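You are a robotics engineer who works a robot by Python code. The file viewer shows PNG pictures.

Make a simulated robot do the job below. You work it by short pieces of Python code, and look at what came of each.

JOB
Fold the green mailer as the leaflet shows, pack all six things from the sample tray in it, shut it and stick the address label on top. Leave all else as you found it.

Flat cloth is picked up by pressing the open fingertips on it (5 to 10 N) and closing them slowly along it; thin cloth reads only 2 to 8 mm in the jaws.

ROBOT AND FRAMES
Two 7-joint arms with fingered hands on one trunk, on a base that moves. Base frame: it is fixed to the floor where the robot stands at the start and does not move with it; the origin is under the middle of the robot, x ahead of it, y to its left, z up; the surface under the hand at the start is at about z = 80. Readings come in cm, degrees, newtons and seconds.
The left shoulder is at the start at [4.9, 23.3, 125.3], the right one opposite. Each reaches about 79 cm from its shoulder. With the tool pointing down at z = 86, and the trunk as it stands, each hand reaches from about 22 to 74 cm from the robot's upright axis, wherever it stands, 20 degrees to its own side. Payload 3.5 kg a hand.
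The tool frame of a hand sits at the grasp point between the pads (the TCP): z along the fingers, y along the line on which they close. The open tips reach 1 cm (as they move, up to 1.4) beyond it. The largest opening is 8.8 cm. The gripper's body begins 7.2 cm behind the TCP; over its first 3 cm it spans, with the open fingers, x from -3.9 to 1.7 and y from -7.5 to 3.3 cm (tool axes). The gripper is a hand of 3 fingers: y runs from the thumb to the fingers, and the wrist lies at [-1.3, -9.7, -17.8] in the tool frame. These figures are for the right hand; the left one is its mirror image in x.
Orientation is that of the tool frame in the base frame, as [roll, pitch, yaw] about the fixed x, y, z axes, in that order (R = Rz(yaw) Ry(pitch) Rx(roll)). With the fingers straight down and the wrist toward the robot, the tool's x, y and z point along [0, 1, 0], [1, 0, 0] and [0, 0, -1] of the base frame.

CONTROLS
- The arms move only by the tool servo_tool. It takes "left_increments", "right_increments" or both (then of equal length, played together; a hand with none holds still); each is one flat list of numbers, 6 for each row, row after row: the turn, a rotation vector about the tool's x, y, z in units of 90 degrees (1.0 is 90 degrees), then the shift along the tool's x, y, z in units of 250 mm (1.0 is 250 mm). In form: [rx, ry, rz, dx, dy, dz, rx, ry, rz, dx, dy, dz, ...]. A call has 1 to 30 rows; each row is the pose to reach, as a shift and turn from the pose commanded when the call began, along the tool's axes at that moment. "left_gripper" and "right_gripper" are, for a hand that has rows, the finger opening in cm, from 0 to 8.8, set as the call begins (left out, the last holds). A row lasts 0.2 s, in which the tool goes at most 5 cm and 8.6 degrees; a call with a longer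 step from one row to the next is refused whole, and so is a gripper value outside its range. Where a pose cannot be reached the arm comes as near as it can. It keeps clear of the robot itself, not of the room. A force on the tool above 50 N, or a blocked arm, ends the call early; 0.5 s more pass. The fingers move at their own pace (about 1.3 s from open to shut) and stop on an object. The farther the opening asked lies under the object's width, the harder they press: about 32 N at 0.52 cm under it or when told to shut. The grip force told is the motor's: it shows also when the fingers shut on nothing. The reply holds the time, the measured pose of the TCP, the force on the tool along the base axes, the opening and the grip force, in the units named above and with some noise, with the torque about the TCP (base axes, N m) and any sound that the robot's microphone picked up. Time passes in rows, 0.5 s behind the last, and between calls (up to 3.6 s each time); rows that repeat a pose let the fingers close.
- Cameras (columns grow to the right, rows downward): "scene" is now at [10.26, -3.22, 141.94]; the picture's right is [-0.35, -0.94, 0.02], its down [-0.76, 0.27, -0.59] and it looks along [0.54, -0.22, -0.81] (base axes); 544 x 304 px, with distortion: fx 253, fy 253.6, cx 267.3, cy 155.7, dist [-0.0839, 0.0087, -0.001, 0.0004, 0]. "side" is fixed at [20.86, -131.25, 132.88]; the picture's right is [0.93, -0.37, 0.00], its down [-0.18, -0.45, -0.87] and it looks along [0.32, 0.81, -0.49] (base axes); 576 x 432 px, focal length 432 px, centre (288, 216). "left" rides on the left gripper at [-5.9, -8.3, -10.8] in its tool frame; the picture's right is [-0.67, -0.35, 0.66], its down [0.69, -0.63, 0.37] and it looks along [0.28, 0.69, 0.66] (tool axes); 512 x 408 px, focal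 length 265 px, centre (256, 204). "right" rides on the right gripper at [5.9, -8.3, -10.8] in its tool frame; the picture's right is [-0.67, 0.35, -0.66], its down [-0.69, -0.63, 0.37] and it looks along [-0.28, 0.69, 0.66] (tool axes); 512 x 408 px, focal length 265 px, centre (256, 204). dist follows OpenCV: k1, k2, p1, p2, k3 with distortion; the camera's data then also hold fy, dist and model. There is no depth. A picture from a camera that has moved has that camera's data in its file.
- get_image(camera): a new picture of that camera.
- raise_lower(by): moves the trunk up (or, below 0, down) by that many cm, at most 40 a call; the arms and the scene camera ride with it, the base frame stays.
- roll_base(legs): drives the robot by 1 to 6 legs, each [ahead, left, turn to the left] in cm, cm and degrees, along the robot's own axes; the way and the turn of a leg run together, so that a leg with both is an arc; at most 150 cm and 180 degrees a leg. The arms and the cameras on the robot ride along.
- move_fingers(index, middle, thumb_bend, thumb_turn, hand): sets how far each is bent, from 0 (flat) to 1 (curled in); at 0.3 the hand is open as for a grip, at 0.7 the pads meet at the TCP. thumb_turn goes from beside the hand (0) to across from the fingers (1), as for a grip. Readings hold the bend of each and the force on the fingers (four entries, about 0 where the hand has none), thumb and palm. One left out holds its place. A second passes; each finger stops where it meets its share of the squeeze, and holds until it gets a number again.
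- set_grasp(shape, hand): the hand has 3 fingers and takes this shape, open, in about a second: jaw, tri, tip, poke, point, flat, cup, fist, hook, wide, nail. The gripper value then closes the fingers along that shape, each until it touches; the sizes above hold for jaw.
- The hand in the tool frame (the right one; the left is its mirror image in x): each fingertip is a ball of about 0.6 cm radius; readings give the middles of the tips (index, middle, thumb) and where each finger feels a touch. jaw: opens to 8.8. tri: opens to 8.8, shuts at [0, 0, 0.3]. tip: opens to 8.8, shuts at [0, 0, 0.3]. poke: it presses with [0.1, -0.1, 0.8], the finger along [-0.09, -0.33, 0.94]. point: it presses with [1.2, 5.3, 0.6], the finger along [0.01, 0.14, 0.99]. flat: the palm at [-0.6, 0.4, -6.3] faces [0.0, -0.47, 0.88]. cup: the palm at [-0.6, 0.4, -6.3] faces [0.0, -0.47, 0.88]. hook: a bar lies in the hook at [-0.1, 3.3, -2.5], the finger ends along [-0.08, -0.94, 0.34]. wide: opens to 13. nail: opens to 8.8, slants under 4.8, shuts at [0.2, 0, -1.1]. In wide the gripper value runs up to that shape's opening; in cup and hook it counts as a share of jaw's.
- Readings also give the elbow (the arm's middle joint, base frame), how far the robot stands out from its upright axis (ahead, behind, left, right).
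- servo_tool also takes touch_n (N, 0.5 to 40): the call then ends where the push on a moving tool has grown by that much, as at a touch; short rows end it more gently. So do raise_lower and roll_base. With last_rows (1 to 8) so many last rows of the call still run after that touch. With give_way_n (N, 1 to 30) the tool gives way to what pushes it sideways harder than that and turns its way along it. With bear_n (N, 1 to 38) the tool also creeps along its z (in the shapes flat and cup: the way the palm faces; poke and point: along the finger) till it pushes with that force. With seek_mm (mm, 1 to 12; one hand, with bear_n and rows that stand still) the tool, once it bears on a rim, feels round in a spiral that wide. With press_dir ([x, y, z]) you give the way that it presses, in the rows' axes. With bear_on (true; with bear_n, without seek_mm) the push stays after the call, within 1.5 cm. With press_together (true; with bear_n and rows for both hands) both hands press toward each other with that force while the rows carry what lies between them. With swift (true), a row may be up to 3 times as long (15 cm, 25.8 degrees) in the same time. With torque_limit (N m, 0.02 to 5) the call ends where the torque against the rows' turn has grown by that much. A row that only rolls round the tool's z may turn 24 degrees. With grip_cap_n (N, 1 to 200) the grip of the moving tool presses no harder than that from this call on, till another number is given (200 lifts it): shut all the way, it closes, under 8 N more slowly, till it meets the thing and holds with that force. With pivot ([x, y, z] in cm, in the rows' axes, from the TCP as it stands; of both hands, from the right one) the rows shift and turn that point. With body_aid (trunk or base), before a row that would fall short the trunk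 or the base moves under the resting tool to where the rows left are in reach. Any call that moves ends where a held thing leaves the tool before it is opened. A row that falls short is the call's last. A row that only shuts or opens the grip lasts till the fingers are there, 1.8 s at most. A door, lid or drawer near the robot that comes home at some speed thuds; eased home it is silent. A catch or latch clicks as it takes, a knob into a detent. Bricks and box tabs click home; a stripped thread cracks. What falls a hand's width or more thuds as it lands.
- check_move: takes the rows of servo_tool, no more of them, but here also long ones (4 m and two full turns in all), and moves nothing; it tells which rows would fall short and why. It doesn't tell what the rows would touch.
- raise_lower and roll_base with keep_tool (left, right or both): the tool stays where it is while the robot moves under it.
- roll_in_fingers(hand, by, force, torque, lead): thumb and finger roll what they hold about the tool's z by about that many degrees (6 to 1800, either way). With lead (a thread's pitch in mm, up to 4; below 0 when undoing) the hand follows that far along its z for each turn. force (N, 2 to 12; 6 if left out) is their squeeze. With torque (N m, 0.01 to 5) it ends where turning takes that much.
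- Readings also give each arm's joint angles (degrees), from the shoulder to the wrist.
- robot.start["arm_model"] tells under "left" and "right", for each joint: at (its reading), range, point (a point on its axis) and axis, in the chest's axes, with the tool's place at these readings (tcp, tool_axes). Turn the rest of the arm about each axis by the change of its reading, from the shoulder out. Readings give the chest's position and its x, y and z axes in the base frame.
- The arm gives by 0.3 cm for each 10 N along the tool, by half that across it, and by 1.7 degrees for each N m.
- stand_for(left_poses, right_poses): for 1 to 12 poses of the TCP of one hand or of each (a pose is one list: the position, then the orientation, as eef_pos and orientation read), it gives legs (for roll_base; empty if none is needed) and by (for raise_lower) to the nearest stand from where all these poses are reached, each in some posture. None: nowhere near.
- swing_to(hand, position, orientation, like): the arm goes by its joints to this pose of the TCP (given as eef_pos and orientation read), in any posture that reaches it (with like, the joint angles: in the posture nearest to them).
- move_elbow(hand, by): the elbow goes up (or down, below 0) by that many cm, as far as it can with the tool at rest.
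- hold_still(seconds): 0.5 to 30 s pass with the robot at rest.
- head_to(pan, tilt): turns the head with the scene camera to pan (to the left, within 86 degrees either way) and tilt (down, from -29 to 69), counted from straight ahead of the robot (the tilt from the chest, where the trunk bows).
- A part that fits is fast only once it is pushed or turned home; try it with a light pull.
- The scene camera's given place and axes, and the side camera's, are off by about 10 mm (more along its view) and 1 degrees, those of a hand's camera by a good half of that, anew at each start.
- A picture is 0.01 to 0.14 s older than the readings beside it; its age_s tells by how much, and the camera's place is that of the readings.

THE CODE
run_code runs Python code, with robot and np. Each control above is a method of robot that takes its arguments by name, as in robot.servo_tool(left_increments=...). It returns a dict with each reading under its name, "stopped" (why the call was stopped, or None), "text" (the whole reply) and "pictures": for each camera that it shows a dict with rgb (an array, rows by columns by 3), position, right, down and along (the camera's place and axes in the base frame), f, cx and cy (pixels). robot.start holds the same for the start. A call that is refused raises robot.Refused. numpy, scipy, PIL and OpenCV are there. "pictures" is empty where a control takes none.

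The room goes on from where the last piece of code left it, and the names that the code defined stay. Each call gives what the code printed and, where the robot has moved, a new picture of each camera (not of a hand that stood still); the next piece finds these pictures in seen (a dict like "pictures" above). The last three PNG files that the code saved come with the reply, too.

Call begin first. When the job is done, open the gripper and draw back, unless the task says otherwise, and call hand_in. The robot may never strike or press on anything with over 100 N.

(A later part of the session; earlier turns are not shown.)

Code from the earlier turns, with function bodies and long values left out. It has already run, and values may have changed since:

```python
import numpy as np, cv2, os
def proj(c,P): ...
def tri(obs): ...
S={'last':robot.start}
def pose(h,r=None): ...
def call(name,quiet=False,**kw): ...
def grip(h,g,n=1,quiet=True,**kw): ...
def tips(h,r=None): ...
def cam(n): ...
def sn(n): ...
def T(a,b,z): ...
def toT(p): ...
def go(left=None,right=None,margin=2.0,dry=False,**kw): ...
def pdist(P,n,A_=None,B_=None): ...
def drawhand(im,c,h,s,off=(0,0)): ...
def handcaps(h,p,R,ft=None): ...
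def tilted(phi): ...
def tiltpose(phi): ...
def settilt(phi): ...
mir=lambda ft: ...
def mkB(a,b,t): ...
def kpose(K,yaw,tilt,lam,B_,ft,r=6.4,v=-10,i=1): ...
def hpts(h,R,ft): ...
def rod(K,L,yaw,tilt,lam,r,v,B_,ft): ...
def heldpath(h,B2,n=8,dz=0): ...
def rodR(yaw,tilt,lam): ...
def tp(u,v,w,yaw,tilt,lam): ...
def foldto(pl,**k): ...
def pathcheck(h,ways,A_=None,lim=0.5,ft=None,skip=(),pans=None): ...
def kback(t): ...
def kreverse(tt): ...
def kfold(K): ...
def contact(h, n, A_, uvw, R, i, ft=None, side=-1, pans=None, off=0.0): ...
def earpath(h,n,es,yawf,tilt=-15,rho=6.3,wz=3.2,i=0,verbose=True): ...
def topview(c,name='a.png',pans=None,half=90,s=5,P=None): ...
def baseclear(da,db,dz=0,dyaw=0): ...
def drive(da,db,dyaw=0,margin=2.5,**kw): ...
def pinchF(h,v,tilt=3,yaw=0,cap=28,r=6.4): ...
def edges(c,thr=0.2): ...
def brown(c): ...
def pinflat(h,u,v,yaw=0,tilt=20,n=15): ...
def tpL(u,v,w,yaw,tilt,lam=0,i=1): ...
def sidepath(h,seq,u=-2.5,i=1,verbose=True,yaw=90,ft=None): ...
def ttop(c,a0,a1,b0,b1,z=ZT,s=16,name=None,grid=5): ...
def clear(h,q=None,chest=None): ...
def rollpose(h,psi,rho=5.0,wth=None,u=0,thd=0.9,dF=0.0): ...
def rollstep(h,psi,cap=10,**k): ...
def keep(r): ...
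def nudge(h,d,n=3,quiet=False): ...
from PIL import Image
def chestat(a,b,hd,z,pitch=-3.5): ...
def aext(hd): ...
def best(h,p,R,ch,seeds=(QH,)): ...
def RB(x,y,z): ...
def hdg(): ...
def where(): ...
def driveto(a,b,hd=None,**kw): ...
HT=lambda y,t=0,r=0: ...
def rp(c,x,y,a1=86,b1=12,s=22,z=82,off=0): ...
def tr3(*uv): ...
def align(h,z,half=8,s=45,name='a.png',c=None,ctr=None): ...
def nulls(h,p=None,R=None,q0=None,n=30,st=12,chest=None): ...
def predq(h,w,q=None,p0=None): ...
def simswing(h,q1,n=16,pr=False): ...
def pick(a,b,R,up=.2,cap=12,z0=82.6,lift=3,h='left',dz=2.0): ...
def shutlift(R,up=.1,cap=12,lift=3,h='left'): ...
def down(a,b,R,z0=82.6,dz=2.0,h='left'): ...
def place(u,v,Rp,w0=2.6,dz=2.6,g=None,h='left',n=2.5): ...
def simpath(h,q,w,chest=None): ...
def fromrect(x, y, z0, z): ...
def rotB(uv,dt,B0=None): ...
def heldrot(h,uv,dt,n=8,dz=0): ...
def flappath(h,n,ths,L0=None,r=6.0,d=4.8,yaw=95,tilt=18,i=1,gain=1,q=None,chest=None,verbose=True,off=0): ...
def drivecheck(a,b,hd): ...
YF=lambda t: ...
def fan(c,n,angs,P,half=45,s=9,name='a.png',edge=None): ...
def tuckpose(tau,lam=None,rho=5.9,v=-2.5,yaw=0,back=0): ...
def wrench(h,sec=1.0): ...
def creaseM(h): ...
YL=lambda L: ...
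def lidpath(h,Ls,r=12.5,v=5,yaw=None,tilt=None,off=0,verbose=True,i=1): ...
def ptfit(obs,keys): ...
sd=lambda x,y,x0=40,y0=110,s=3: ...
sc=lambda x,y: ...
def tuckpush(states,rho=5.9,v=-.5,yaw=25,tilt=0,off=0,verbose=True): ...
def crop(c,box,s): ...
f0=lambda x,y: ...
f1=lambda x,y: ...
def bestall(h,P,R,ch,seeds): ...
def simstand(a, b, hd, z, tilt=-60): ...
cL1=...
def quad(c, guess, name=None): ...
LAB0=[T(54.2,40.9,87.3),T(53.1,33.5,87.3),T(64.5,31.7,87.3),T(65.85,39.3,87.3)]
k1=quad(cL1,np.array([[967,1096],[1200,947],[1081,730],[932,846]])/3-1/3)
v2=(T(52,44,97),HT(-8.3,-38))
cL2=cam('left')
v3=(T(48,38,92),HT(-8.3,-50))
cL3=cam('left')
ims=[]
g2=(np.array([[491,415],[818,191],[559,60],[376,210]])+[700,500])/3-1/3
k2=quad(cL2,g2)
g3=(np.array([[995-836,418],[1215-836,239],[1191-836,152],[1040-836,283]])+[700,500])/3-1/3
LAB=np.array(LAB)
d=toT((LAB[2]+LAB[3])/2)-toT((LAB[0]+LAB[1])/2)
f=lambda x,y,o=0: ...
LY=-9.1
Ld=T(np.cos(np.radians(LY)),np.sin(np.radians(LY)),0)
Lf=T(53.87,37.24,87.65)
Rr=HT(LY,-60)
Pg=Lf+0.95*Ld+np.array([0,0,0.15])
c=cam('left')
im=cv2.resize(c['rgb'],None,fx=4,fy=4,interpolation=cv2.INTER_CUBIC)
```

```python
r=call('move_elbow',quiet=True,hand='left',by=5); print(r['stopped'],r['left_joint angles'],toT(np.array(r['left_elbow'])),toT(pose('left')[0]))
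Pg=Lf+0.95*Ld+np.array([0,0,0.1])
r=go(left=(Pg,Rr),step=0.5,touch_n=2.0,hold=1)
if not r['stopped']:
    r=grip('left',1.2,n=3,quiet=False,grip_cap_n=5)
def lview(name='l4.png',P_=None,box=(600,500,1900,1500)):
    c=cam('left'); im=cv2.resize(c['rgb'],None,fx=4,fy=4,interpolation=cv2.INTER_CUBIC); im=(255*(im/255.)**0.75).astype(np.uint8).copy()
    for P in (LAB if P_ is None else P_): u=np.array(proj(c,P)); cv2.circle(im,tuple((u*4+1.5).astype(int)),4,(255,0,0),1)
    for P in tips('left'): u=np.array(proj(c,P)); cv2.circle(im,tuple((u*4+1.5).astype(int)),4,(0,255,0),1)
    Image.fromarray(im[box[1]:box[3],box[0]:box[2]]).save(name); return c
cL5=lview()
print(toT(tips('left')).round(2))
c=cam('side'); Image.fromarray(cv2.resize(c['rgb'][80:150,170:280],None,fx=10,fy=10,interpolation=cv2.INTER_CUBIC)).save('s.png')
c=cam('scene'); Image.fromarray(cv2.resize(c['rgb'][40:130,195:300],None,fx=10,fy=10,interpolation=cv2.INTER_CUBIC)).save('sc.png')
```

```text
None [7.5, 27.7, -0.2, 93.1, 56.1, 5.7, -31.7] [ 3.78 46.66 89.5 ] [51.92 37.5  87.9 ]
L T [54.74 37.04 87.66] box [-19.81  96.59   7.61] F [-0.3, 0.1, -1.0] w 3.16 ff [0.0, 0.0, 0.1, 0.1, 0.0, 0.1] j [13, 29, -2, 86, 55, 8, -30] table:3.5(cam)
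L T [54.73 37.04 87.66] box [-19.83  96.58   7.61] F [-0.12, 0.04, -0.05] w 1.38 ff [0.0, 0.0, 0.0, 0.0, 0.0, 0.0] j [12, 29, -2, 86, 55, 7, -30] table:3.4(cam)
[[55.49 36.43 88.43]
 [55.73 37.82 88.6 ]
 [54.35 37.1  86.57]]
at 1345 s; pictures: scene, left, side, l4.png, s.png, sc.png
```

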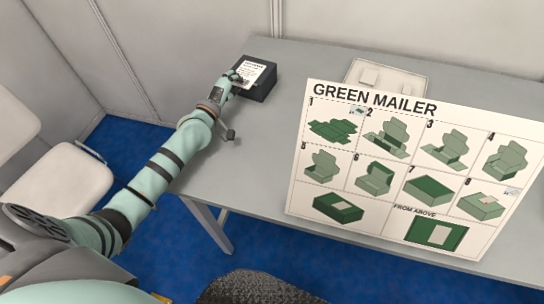

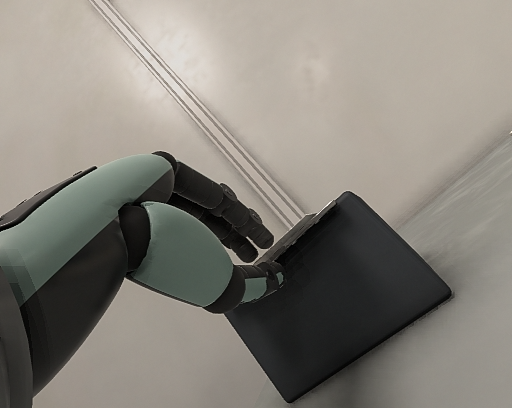

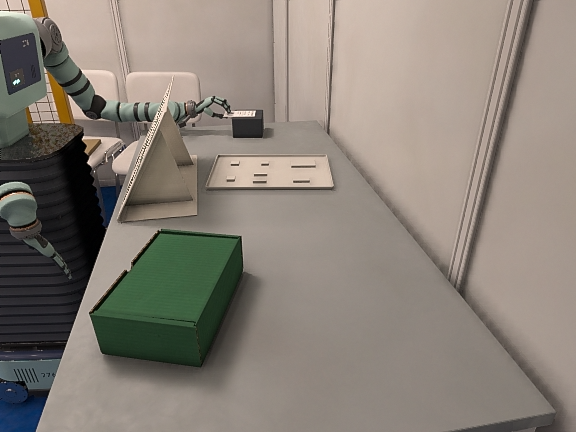

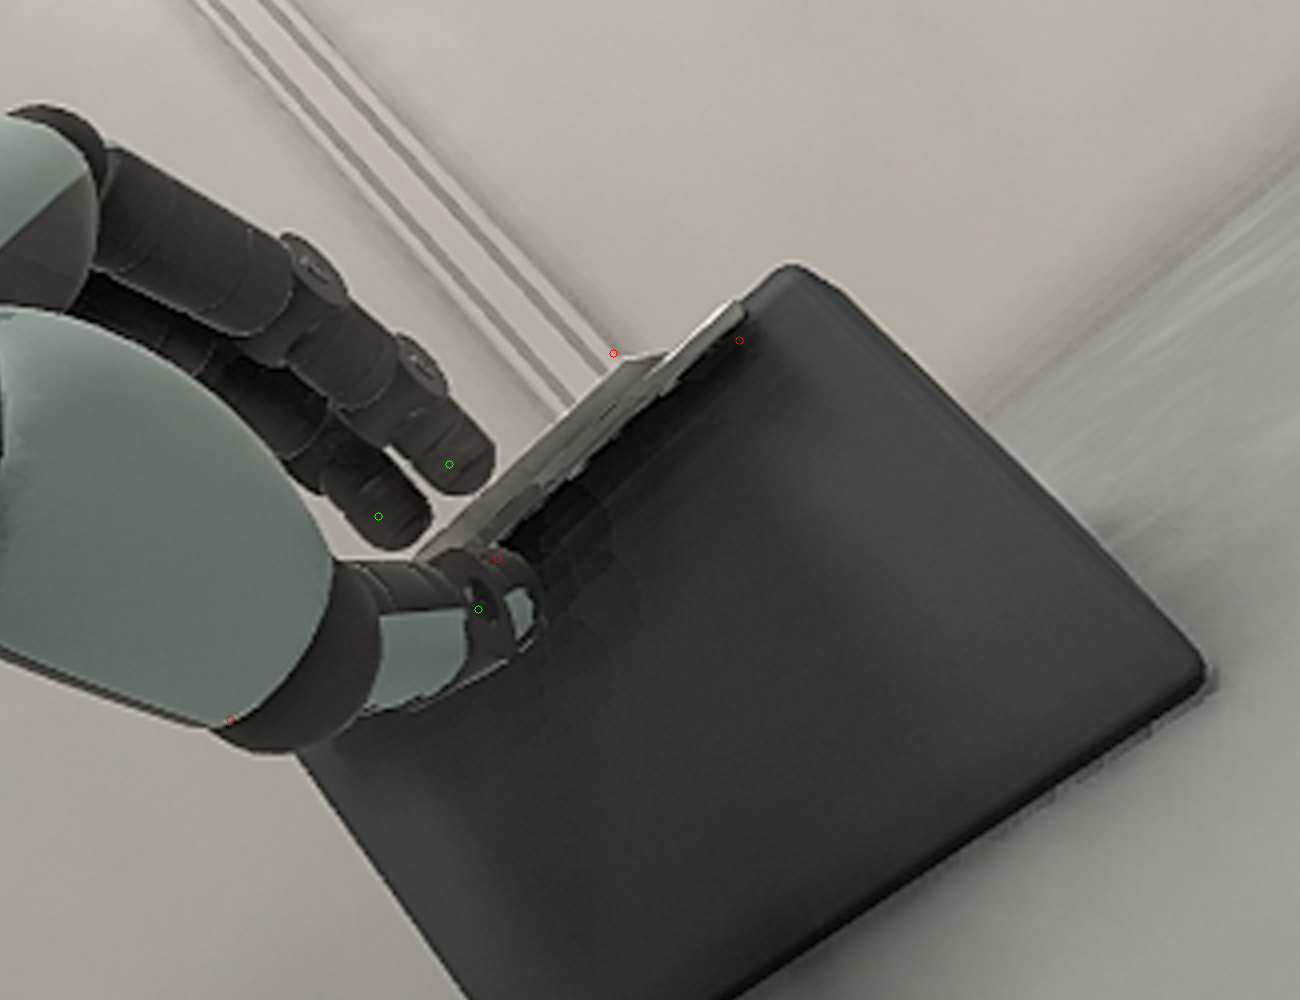

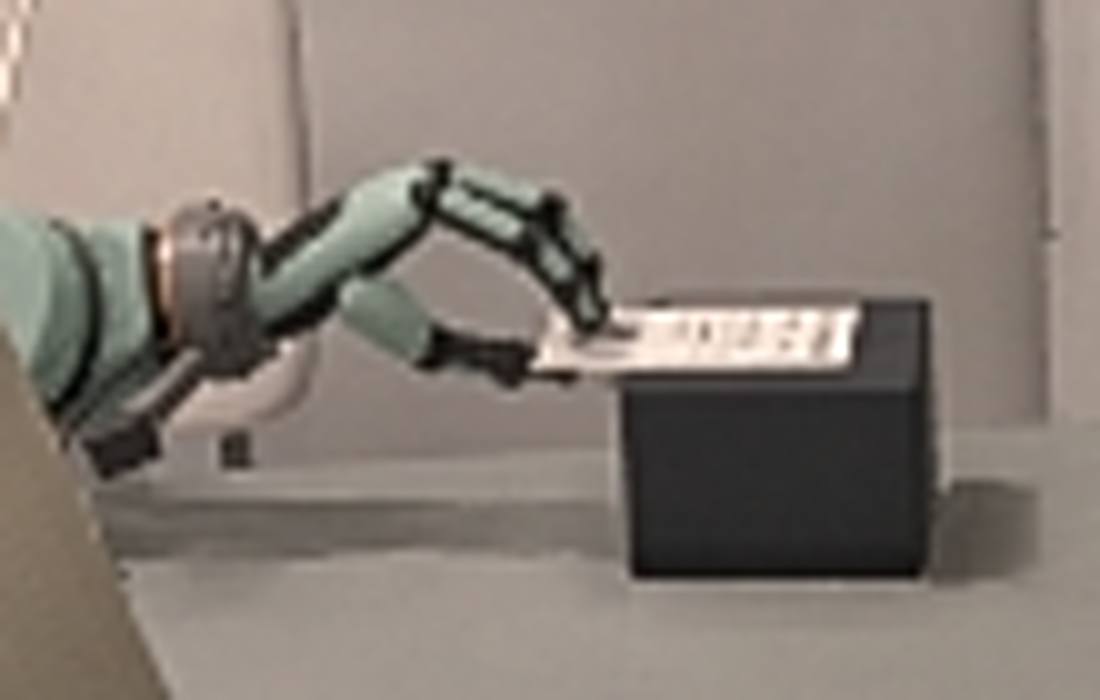

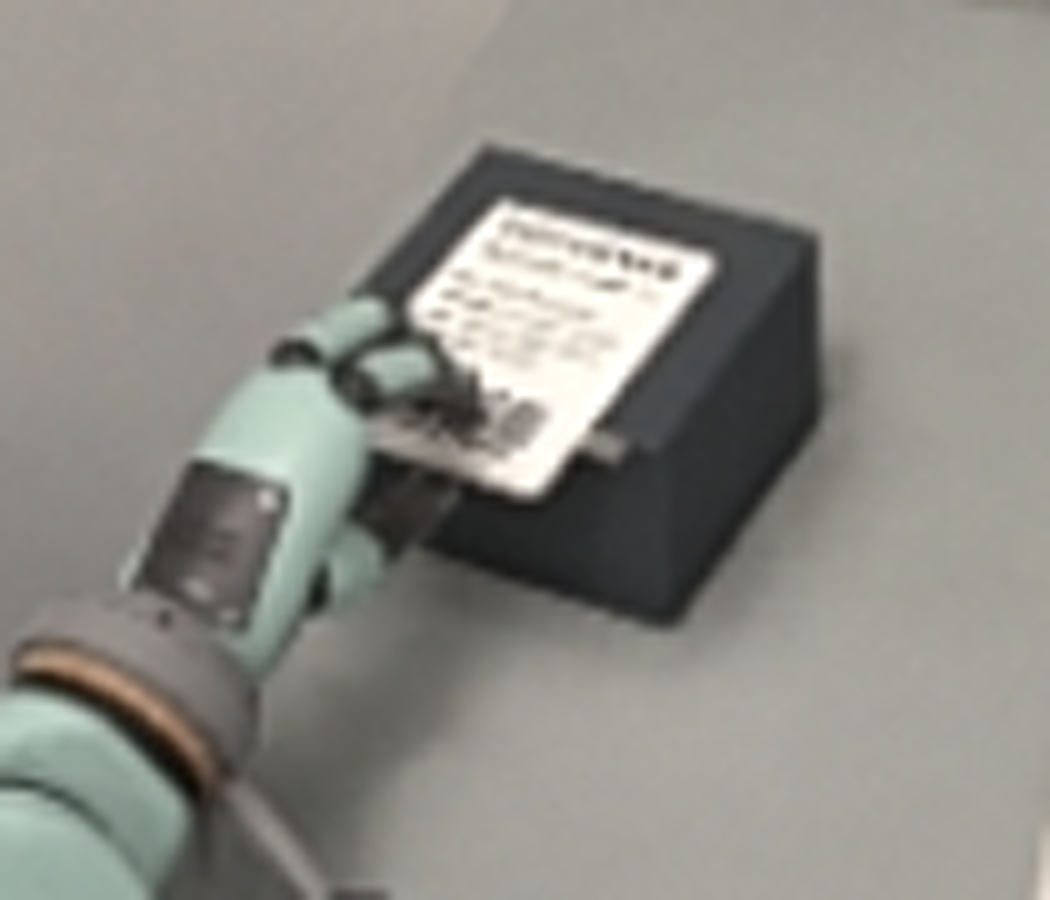

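```python
Pg=Lf+1.25*Ld+np.array([0,0,0.15])
r=go(left=(Pg,Rr),step=0.2,touch_n=2.0,hold=1)
r=grip('left',0.0,n=6,quiet=False,grip_cap_n=5)
print({k:v for k,v in r.items() if k.startswith('left_') and k not in('left_joint angles',)}, r.get('sound'))
print(toT(tips('left')).round(2))
def sviews(sb=(170,80,280,150),cb=(195,40,300,130),s=10):
    c=cam('side'); a=cv2.resize(c['rgb'][sb[1]:sb[3],sb[0]:sb[2]],None,fx=s,fy=s,interpolation=cv2.INTER_CUBIC); Image.fromarray(a).save('s.png')
    c2=cam('scene'); Image.fromarray(cv2.resize(c2['rgb'][cb[1]:cb[3],cb[0]:cb[2]],None,fx=s,fy=s,interpolation=cv2.INTER_CUBIC)).save('sc.png'); return c,c2
cL6=lview(); _=sviews()
```

```text
L T [55.17 37.02 87.73] box [-19.4   96.71   7.68] F [0.2, 0.2, -0.4] w 1.39 ff [0.0, 0.0, 0.0, 0.0, 0.0, 0.0] j [13, 28, -1, 86, 55, 6, -30] table:3.7(cam)
L T [55.15 37.01 87.76] box [-19.42  96.69   7.71] F [0.18, 0.03, 0.43] w 0.17 ff [2.6, 2.0, 0.0, 0.1, 4.2, 0.0] j [13, 28, -2, 86, 55, 6, -30] table:3.7(cam)
{'left_eef_pos': [61.64, 24.73, 87.76], 'left_orientation': [120.3, 0.1, 68.8], 'left_contact_force': [-1.0, -0.1, 0.6], 'left_mean force': [0.18, 0.03, 0.43], 'left_moment': [-0.02, -0.04, -0.01], 'left_grip_width': 0.17, 'left_finger_force': 5.0, 'left_shape': 'jaw', 'left_bend': [0.7, 0.7, 0.68, 1.0], 'left_finger forces': [2.6, 2.0, 0.0, 0.1, 4.2, 0.0], 'left_fingertips': [[-0.42, 0.35, 0.32], [1.03, 0.48, 0.27], [-0.03, -0.81, 0.15]], 'left_touch': [[-0.47, -0.02, 0.44], [1.24, 0.16, 0.71], [-0.09, -0.78, -0.94]], 'left_elbow': [16.41, 43.49, 90.31]} None
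[[55.53 36.52 87.9 ]
 [55.79 37.95 88.04]
 [54.87 37.02 86.99]]
at 1348 s; pictures: scene, left, side, l4.png, s.png, sc.png
```

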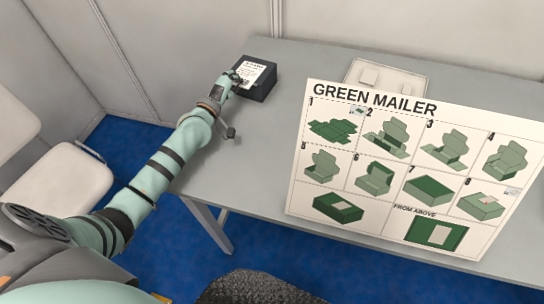

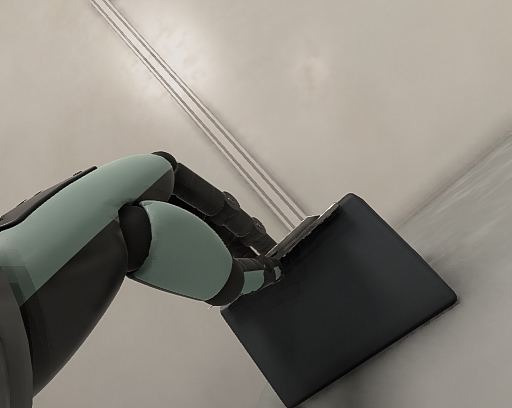

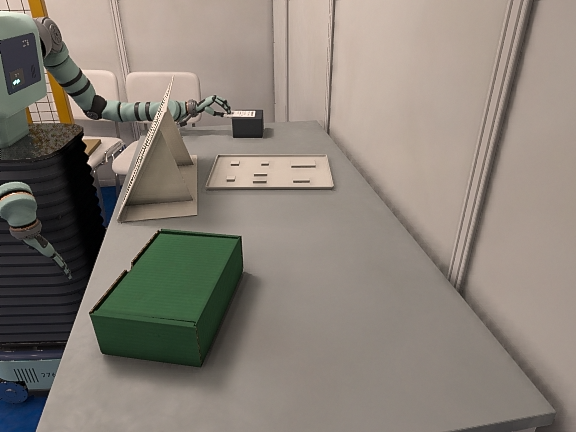

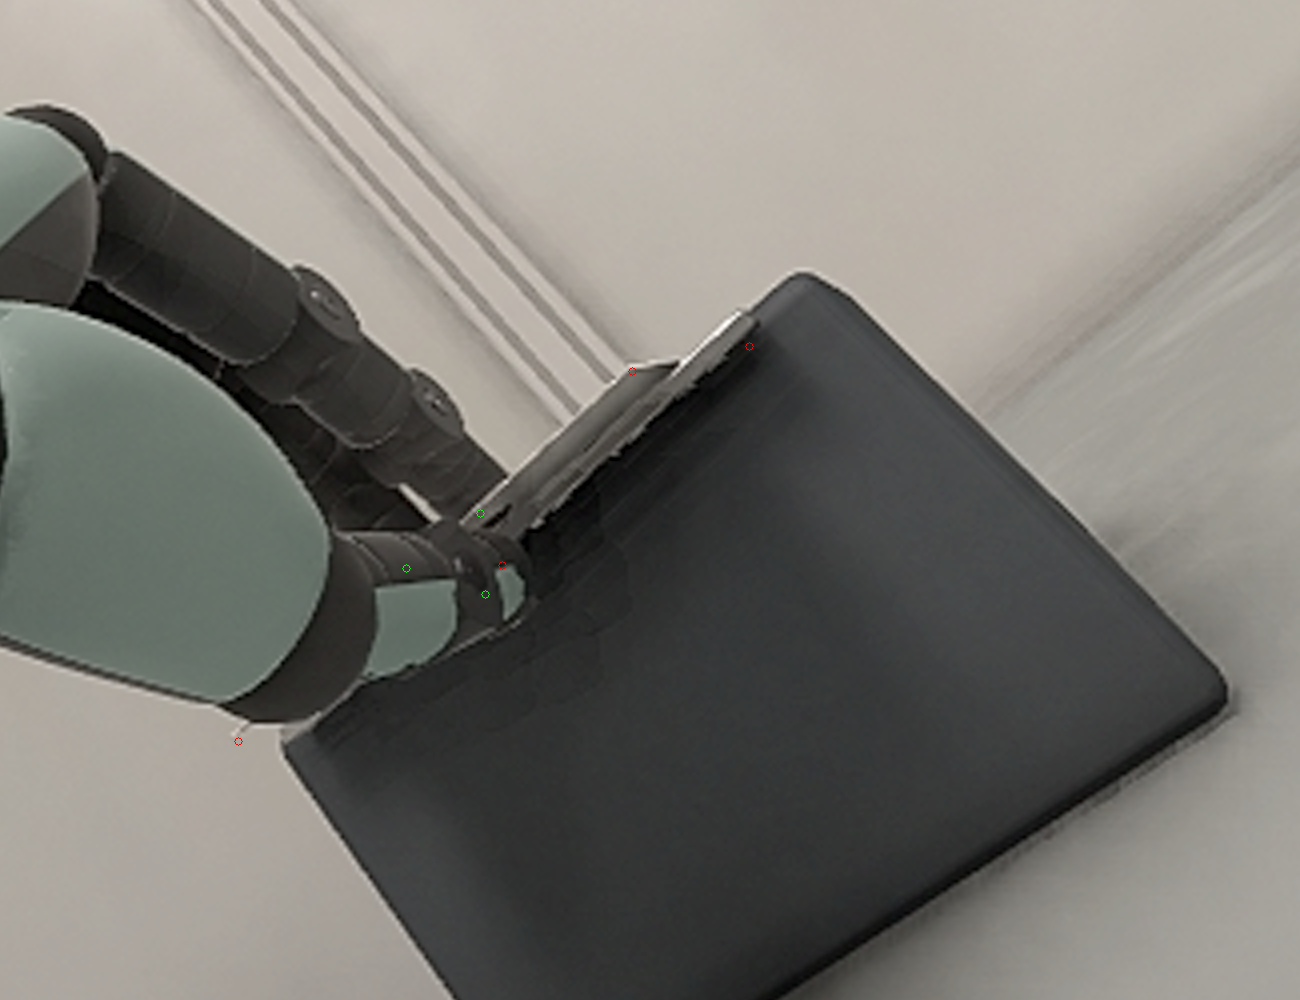

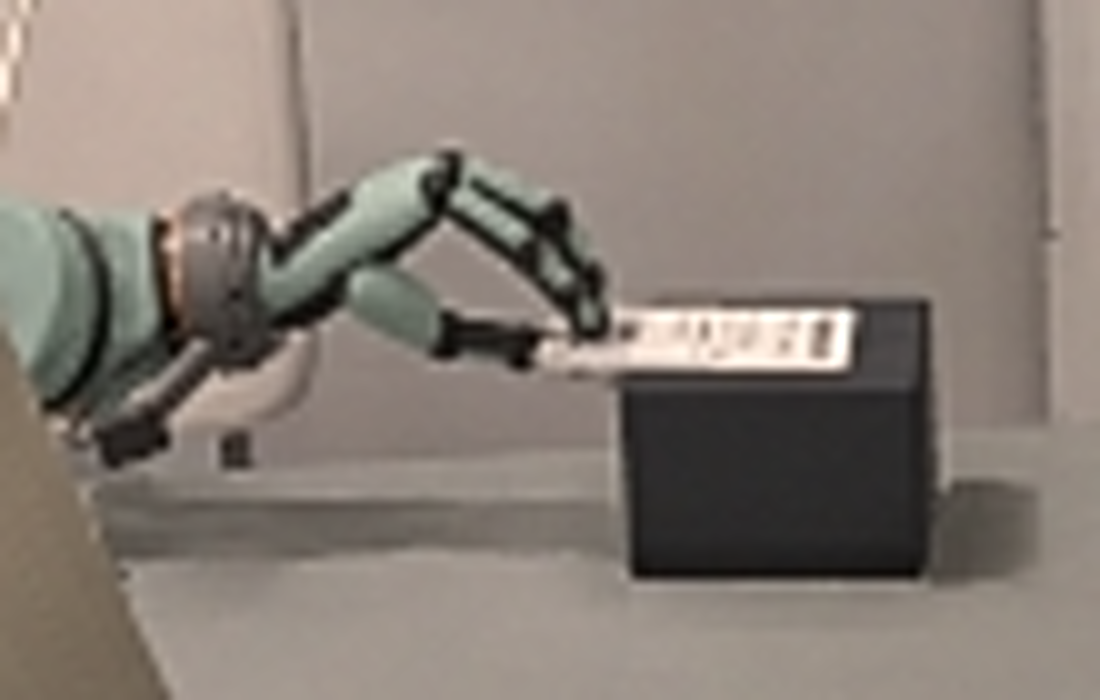

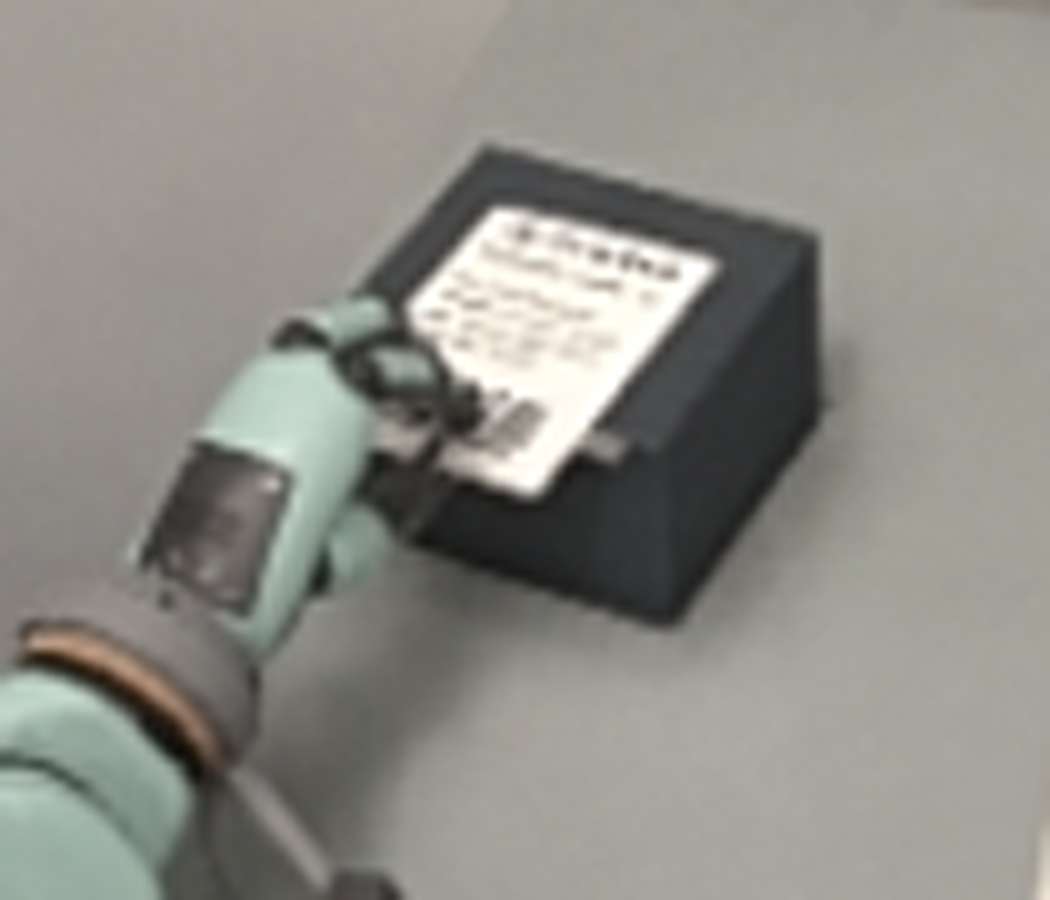

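```python
def lst():
    r=S['last']; print('w',r['left_grip_width'],'ff',r['left_finger forces'],'tips',r['left_fingertips'],'touch',r.get('left_touch'),'F',r.get('left_mean force',r['left_contact_force']),r['stopped'])
r=grip('left',0.0,n=3,grip_cap_n=3.5); lst()
p,R=pose('left')
r=go(left=(p+np.array([0,0,1.5])-0.2*Ld,Rr),step=0.25,hold=2); lst()
cL7=lview(); _=sviews()
```

```text
w 0.3 ff [1.8, 2.1, 0.0, 0.1, 3.7, 0.1] tips [[-0.48, 0.43, 0.35], [1.03, 0.48, 0.27], [-0.03, -0.81, 0.15]] touch [[-0.49, 0.02, 0.54], [1.21, 0.12, 0.84], [-0.01, -0.72, -0.77]] F [-0.37, -0.02, -0.12] None
L T [55.05 36.95 89.21] box [-19.49  96.61   9.16] F [-0.24, -0.25, 0.45] w 0.24 ff [1.2, 0.9, 0.1, 0.0, 1.9, 0.0] j [13, 26, 2, 89, 56, 0, -30] table:4.2(fore2)
w 0.24 ff [1.2, 0.9, 0.1, 0.0, 1.9, 0.0] tips [[-0.48, 0.43, 0.35], [0.83, 0.48, 0.36], [0.03, -0.7, 0.2]] touch [[-0.53, -0.02, 0.48], [0.87, 0.03, 0.45], [0.05, -0.37, -0.31]] F [-0.24, -0.25, 0.45] None
at 1350 s; pictures: scene, left, side, l4.png, s.png, sc.png
```

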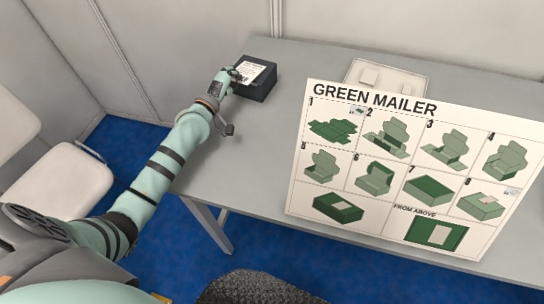

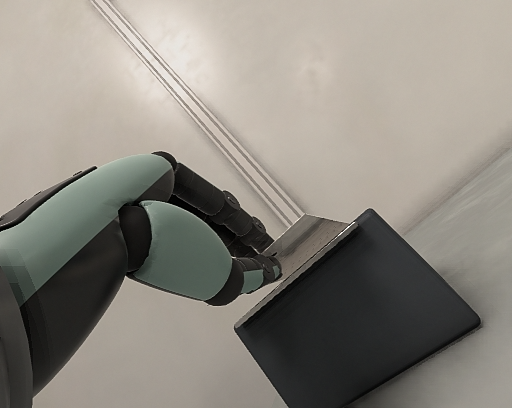

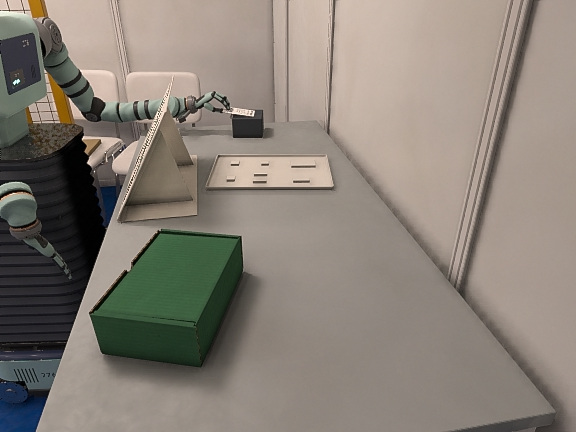

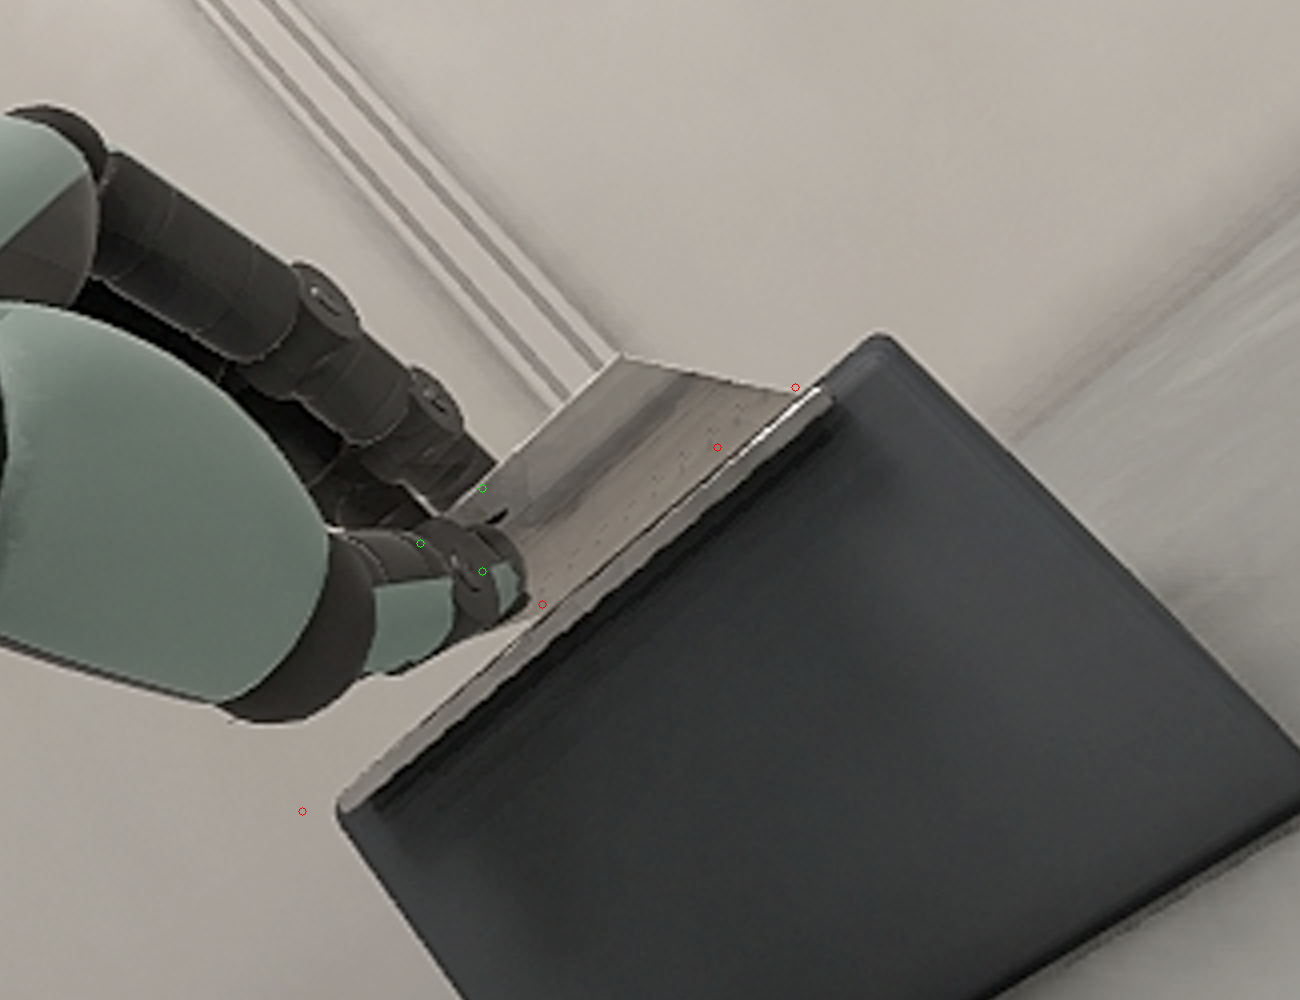

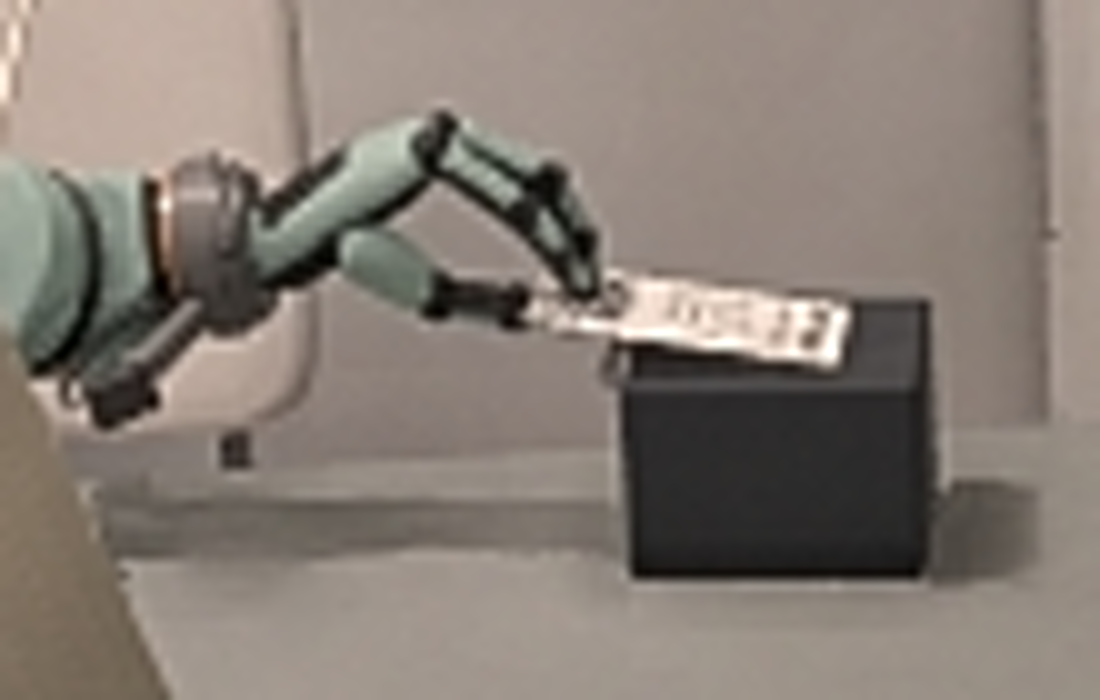

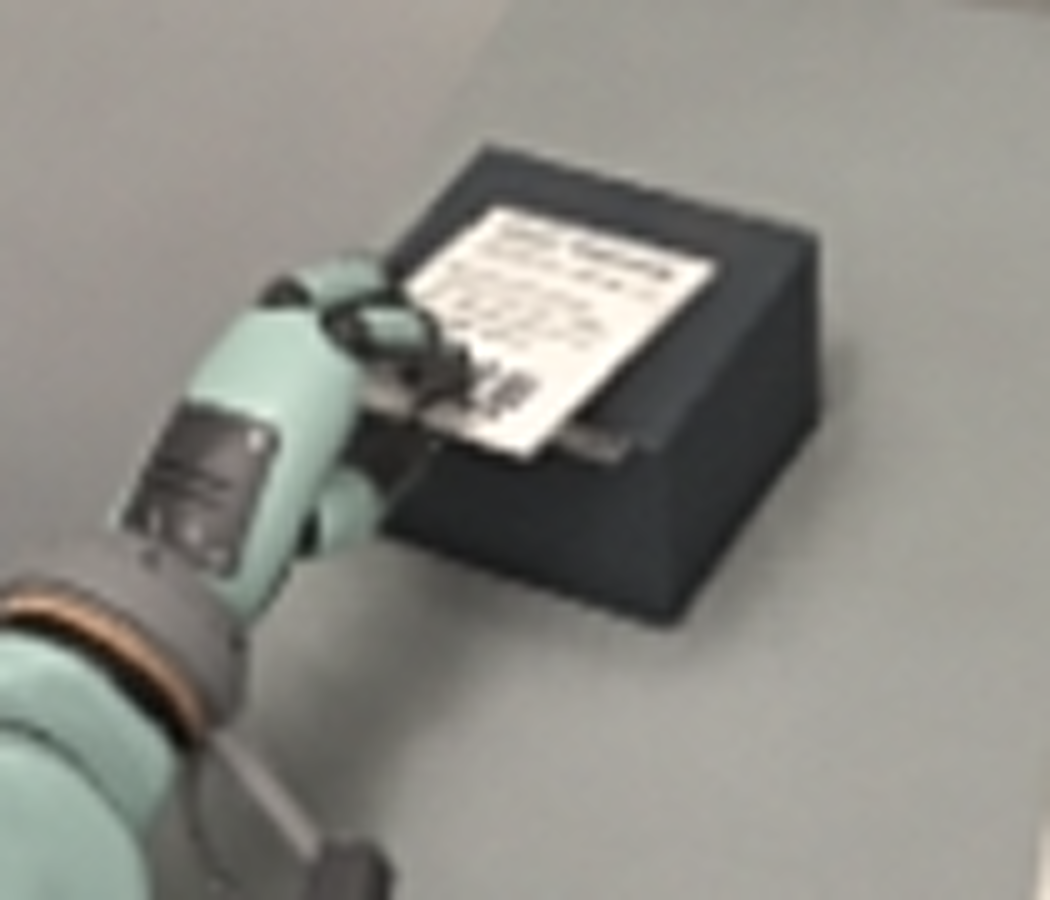

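```python
r=grip('left',0.0,n=3,grip_cap_n=4); lst(); print(r['left_finger_force'])
p,R=pose('left')
r=go(left=(p+np.array([0,0,2.0])+0.2*Ld,Rr),step=0.25,hold=2); lst(); print(r['left_finger_force'])
cL7=lview(); _=sviews()
```

```text
w 0.17 ff [1.5, 1.1, 0.1, 0.0, 2.4, 0.1] tips [[-0.48, 0.43, 0.35], [0.83, 0.48, 0.36], [0.03, -0.7, 0.2]] touch [[-0.52, 0.02, 0.47], [0.91, 0.03, 0.54], [-0.13, -0.44, -0.29]] F [-0.43, 0.16, -0.04] None
3.8
L T [55.18 37.15 91.28] box [-19.44  96.84  11.23] F [-0.06, 0.03, -0.58] w 0.18 ff [1.2, 0.7, 0.1, 0.0, 1.8, 0.1] j [13, 22, 6, 92, 55, -4, -30] table:4.7(fore2)
w 0.18 ff [1.2, 0.7, 0.1, 0.0, 1.8, 0.1] tips [[-0.48, 0.43, 0.35], [0.89, 0.41, 0.31], [-0.09, -0.57, 0.23]] touch [[-0.52, -0.16, 0.44], [0.88, -0.06, 0.4], [0.01, -0.2, 0.14]] F [-0.06, 0.03, -0.58] None
3.6
at 1353 s; pictures: scene, left, side, l4.png, s.png, sc.png
```

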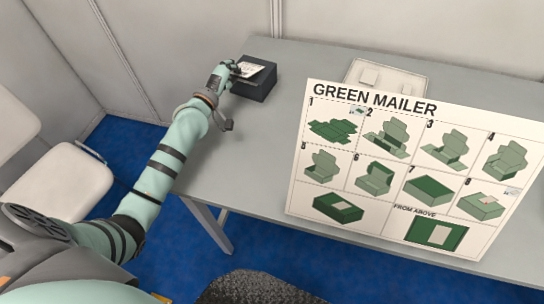

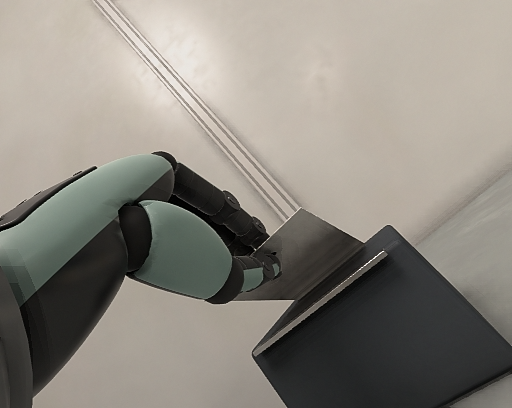

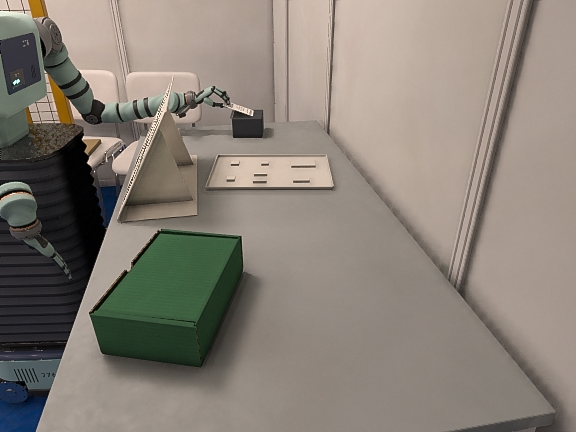

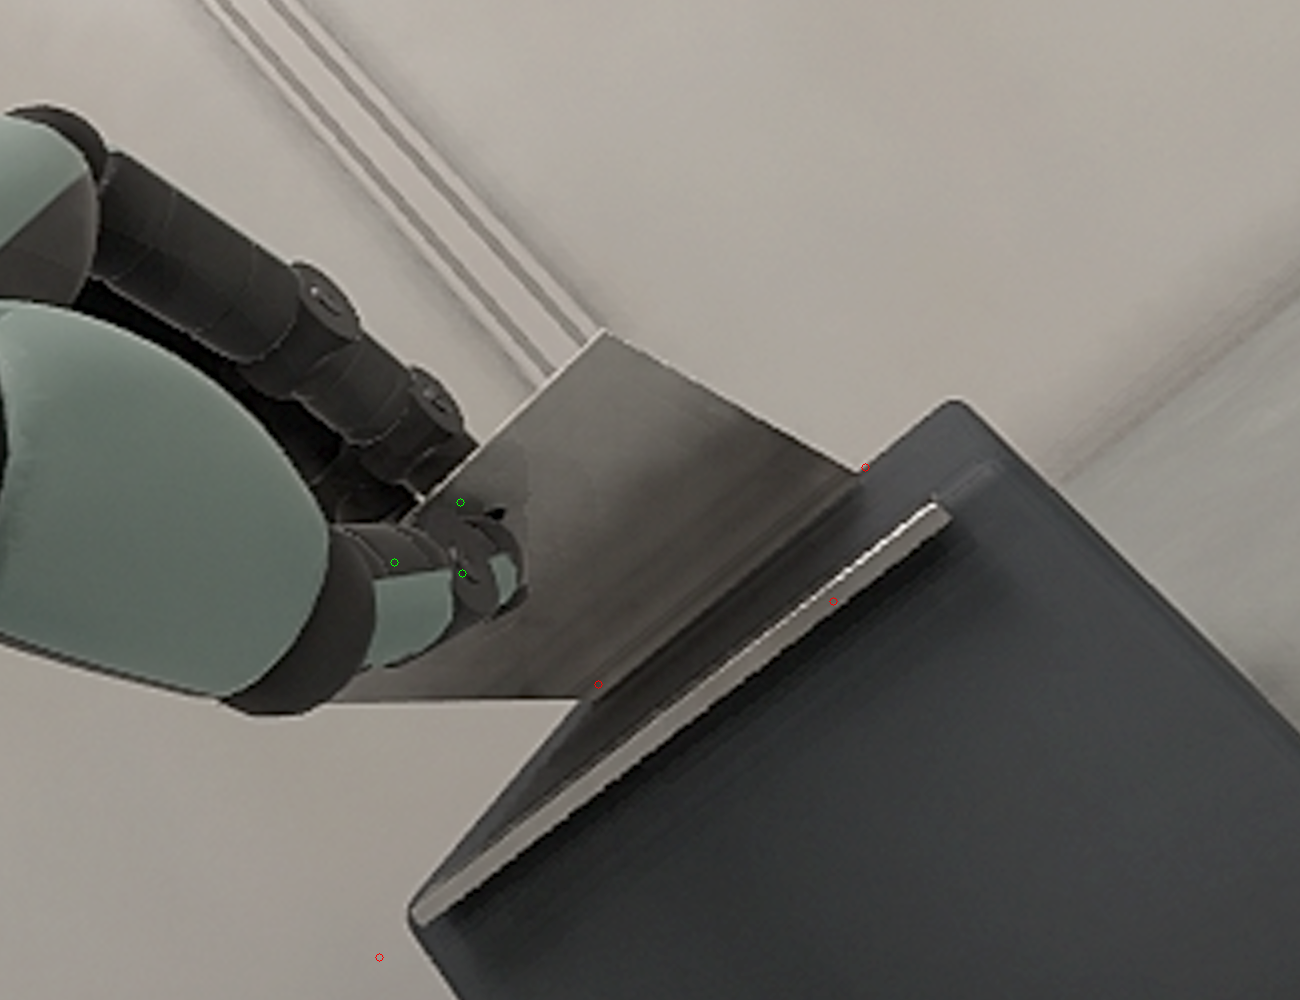

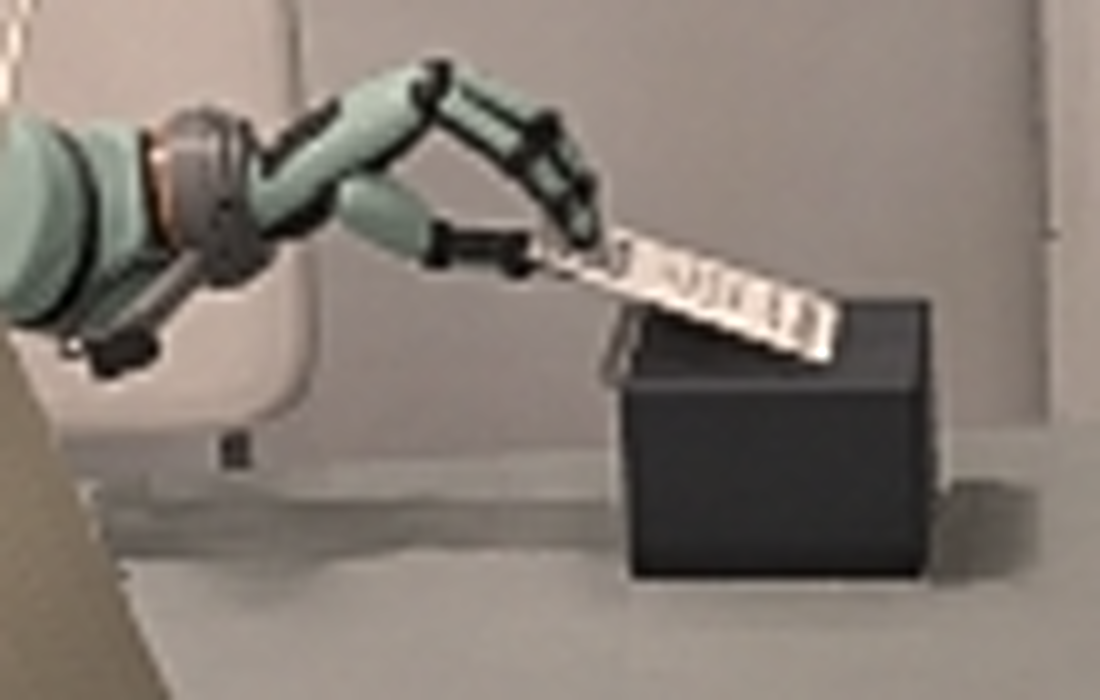

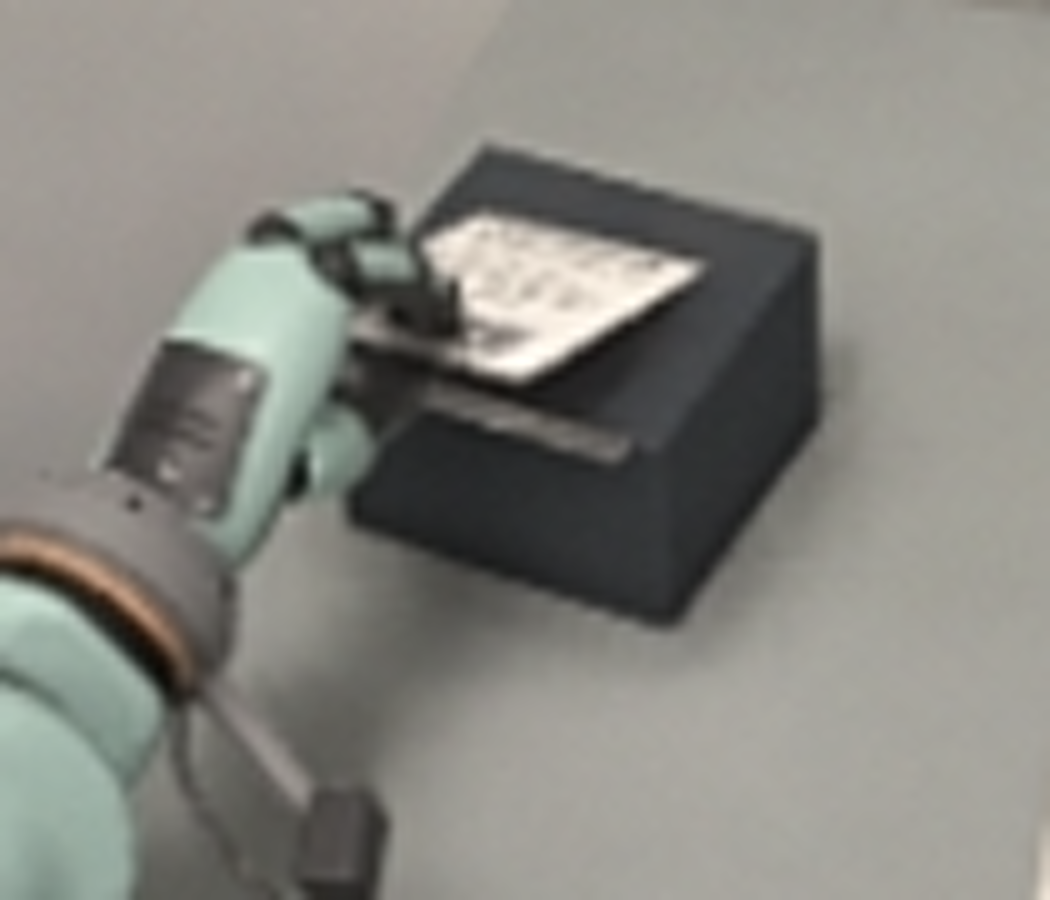

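```python
r=grip('left',0.0,n=3,grip_cap_n=6); lst(); print(r['left_finger_force'])
p,R=pose('left')
r=go(left=(p+np.array([0,0,2.5]),Rr),step=0.3,hold=2); lst(); print(r['left_finger_force'])
cL8=lview(P_=[]); _=sviews()
r=call('hold_still',quiet=True,seconds=5); lst()
cL9=cam('left'); print(np.abs(cL9['rgb'].astype(float)-cL8['rgb']).mean())
Image.fromarray(cv2.resize(np.hstack([cL8['rgb'][170:340,200:400],cL9['rgb'][170:340,200:400]]),None,fx=4,fy=4,interpolation=cv2.INTER_CUBIC)).save('l4.png')
```

```text
w 0.06 ff [2.3, 1.5, 0.1, 0.0, 3.9, 0.0] tips [[-0.48, 0.43, 0.35], [0.89, 0.41, 0.31], [-0.09, -0.57, 0.23]] touch [[-0.49, -0.18, 0.39], [0.92, -0.06, 0.44], [-0.05, -0.28, 0.16]] F [-0.08, -0.24, 0.15] None
5.8
L T [55.13 37.12 93.83] box [-19.48  96.79  13.78] F [-0.13, -0.13, 0.34] w 0.05 ff [2.4, 1.3, 0.1, 0.0, 3.8, 0.0] j [15, 18, 12, 96, 53, -14, -27] table:5.4(fore)
w 0.05 ff [2.4, 1.3, 0.1, 0.0, 3.8, 0.0] tips [[-0.48, 0.43, 0.35], [0.92, 0.31, 0.3], [-0.09, -0.57, 0.23]] touch [[-0.53, -0.15, 0.31], [0.76, -0.09, 0.18], [-0.1, -0.07, 0.19]] F [-0.13, -0.13, 0.34] None
6.0
w 0.0 ff [2.8, 1.6, 0.1, 0.1, 4.3, 0.1] tips [[-0.52, 0.36, 0.31], [0.92, 0.31, 0.3], [-0.09, -0.57, 0.23]] touch [[-0.45, -0.03, 0.35], [0.93, -0.2, 0.18], [0.04, -0.19, 0.19]] F [0.09, 0.05, -0.01] None
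7.199865004595588
at 1361 s; pictures: scene, left, side, s.png, sc.png, l4.png
```

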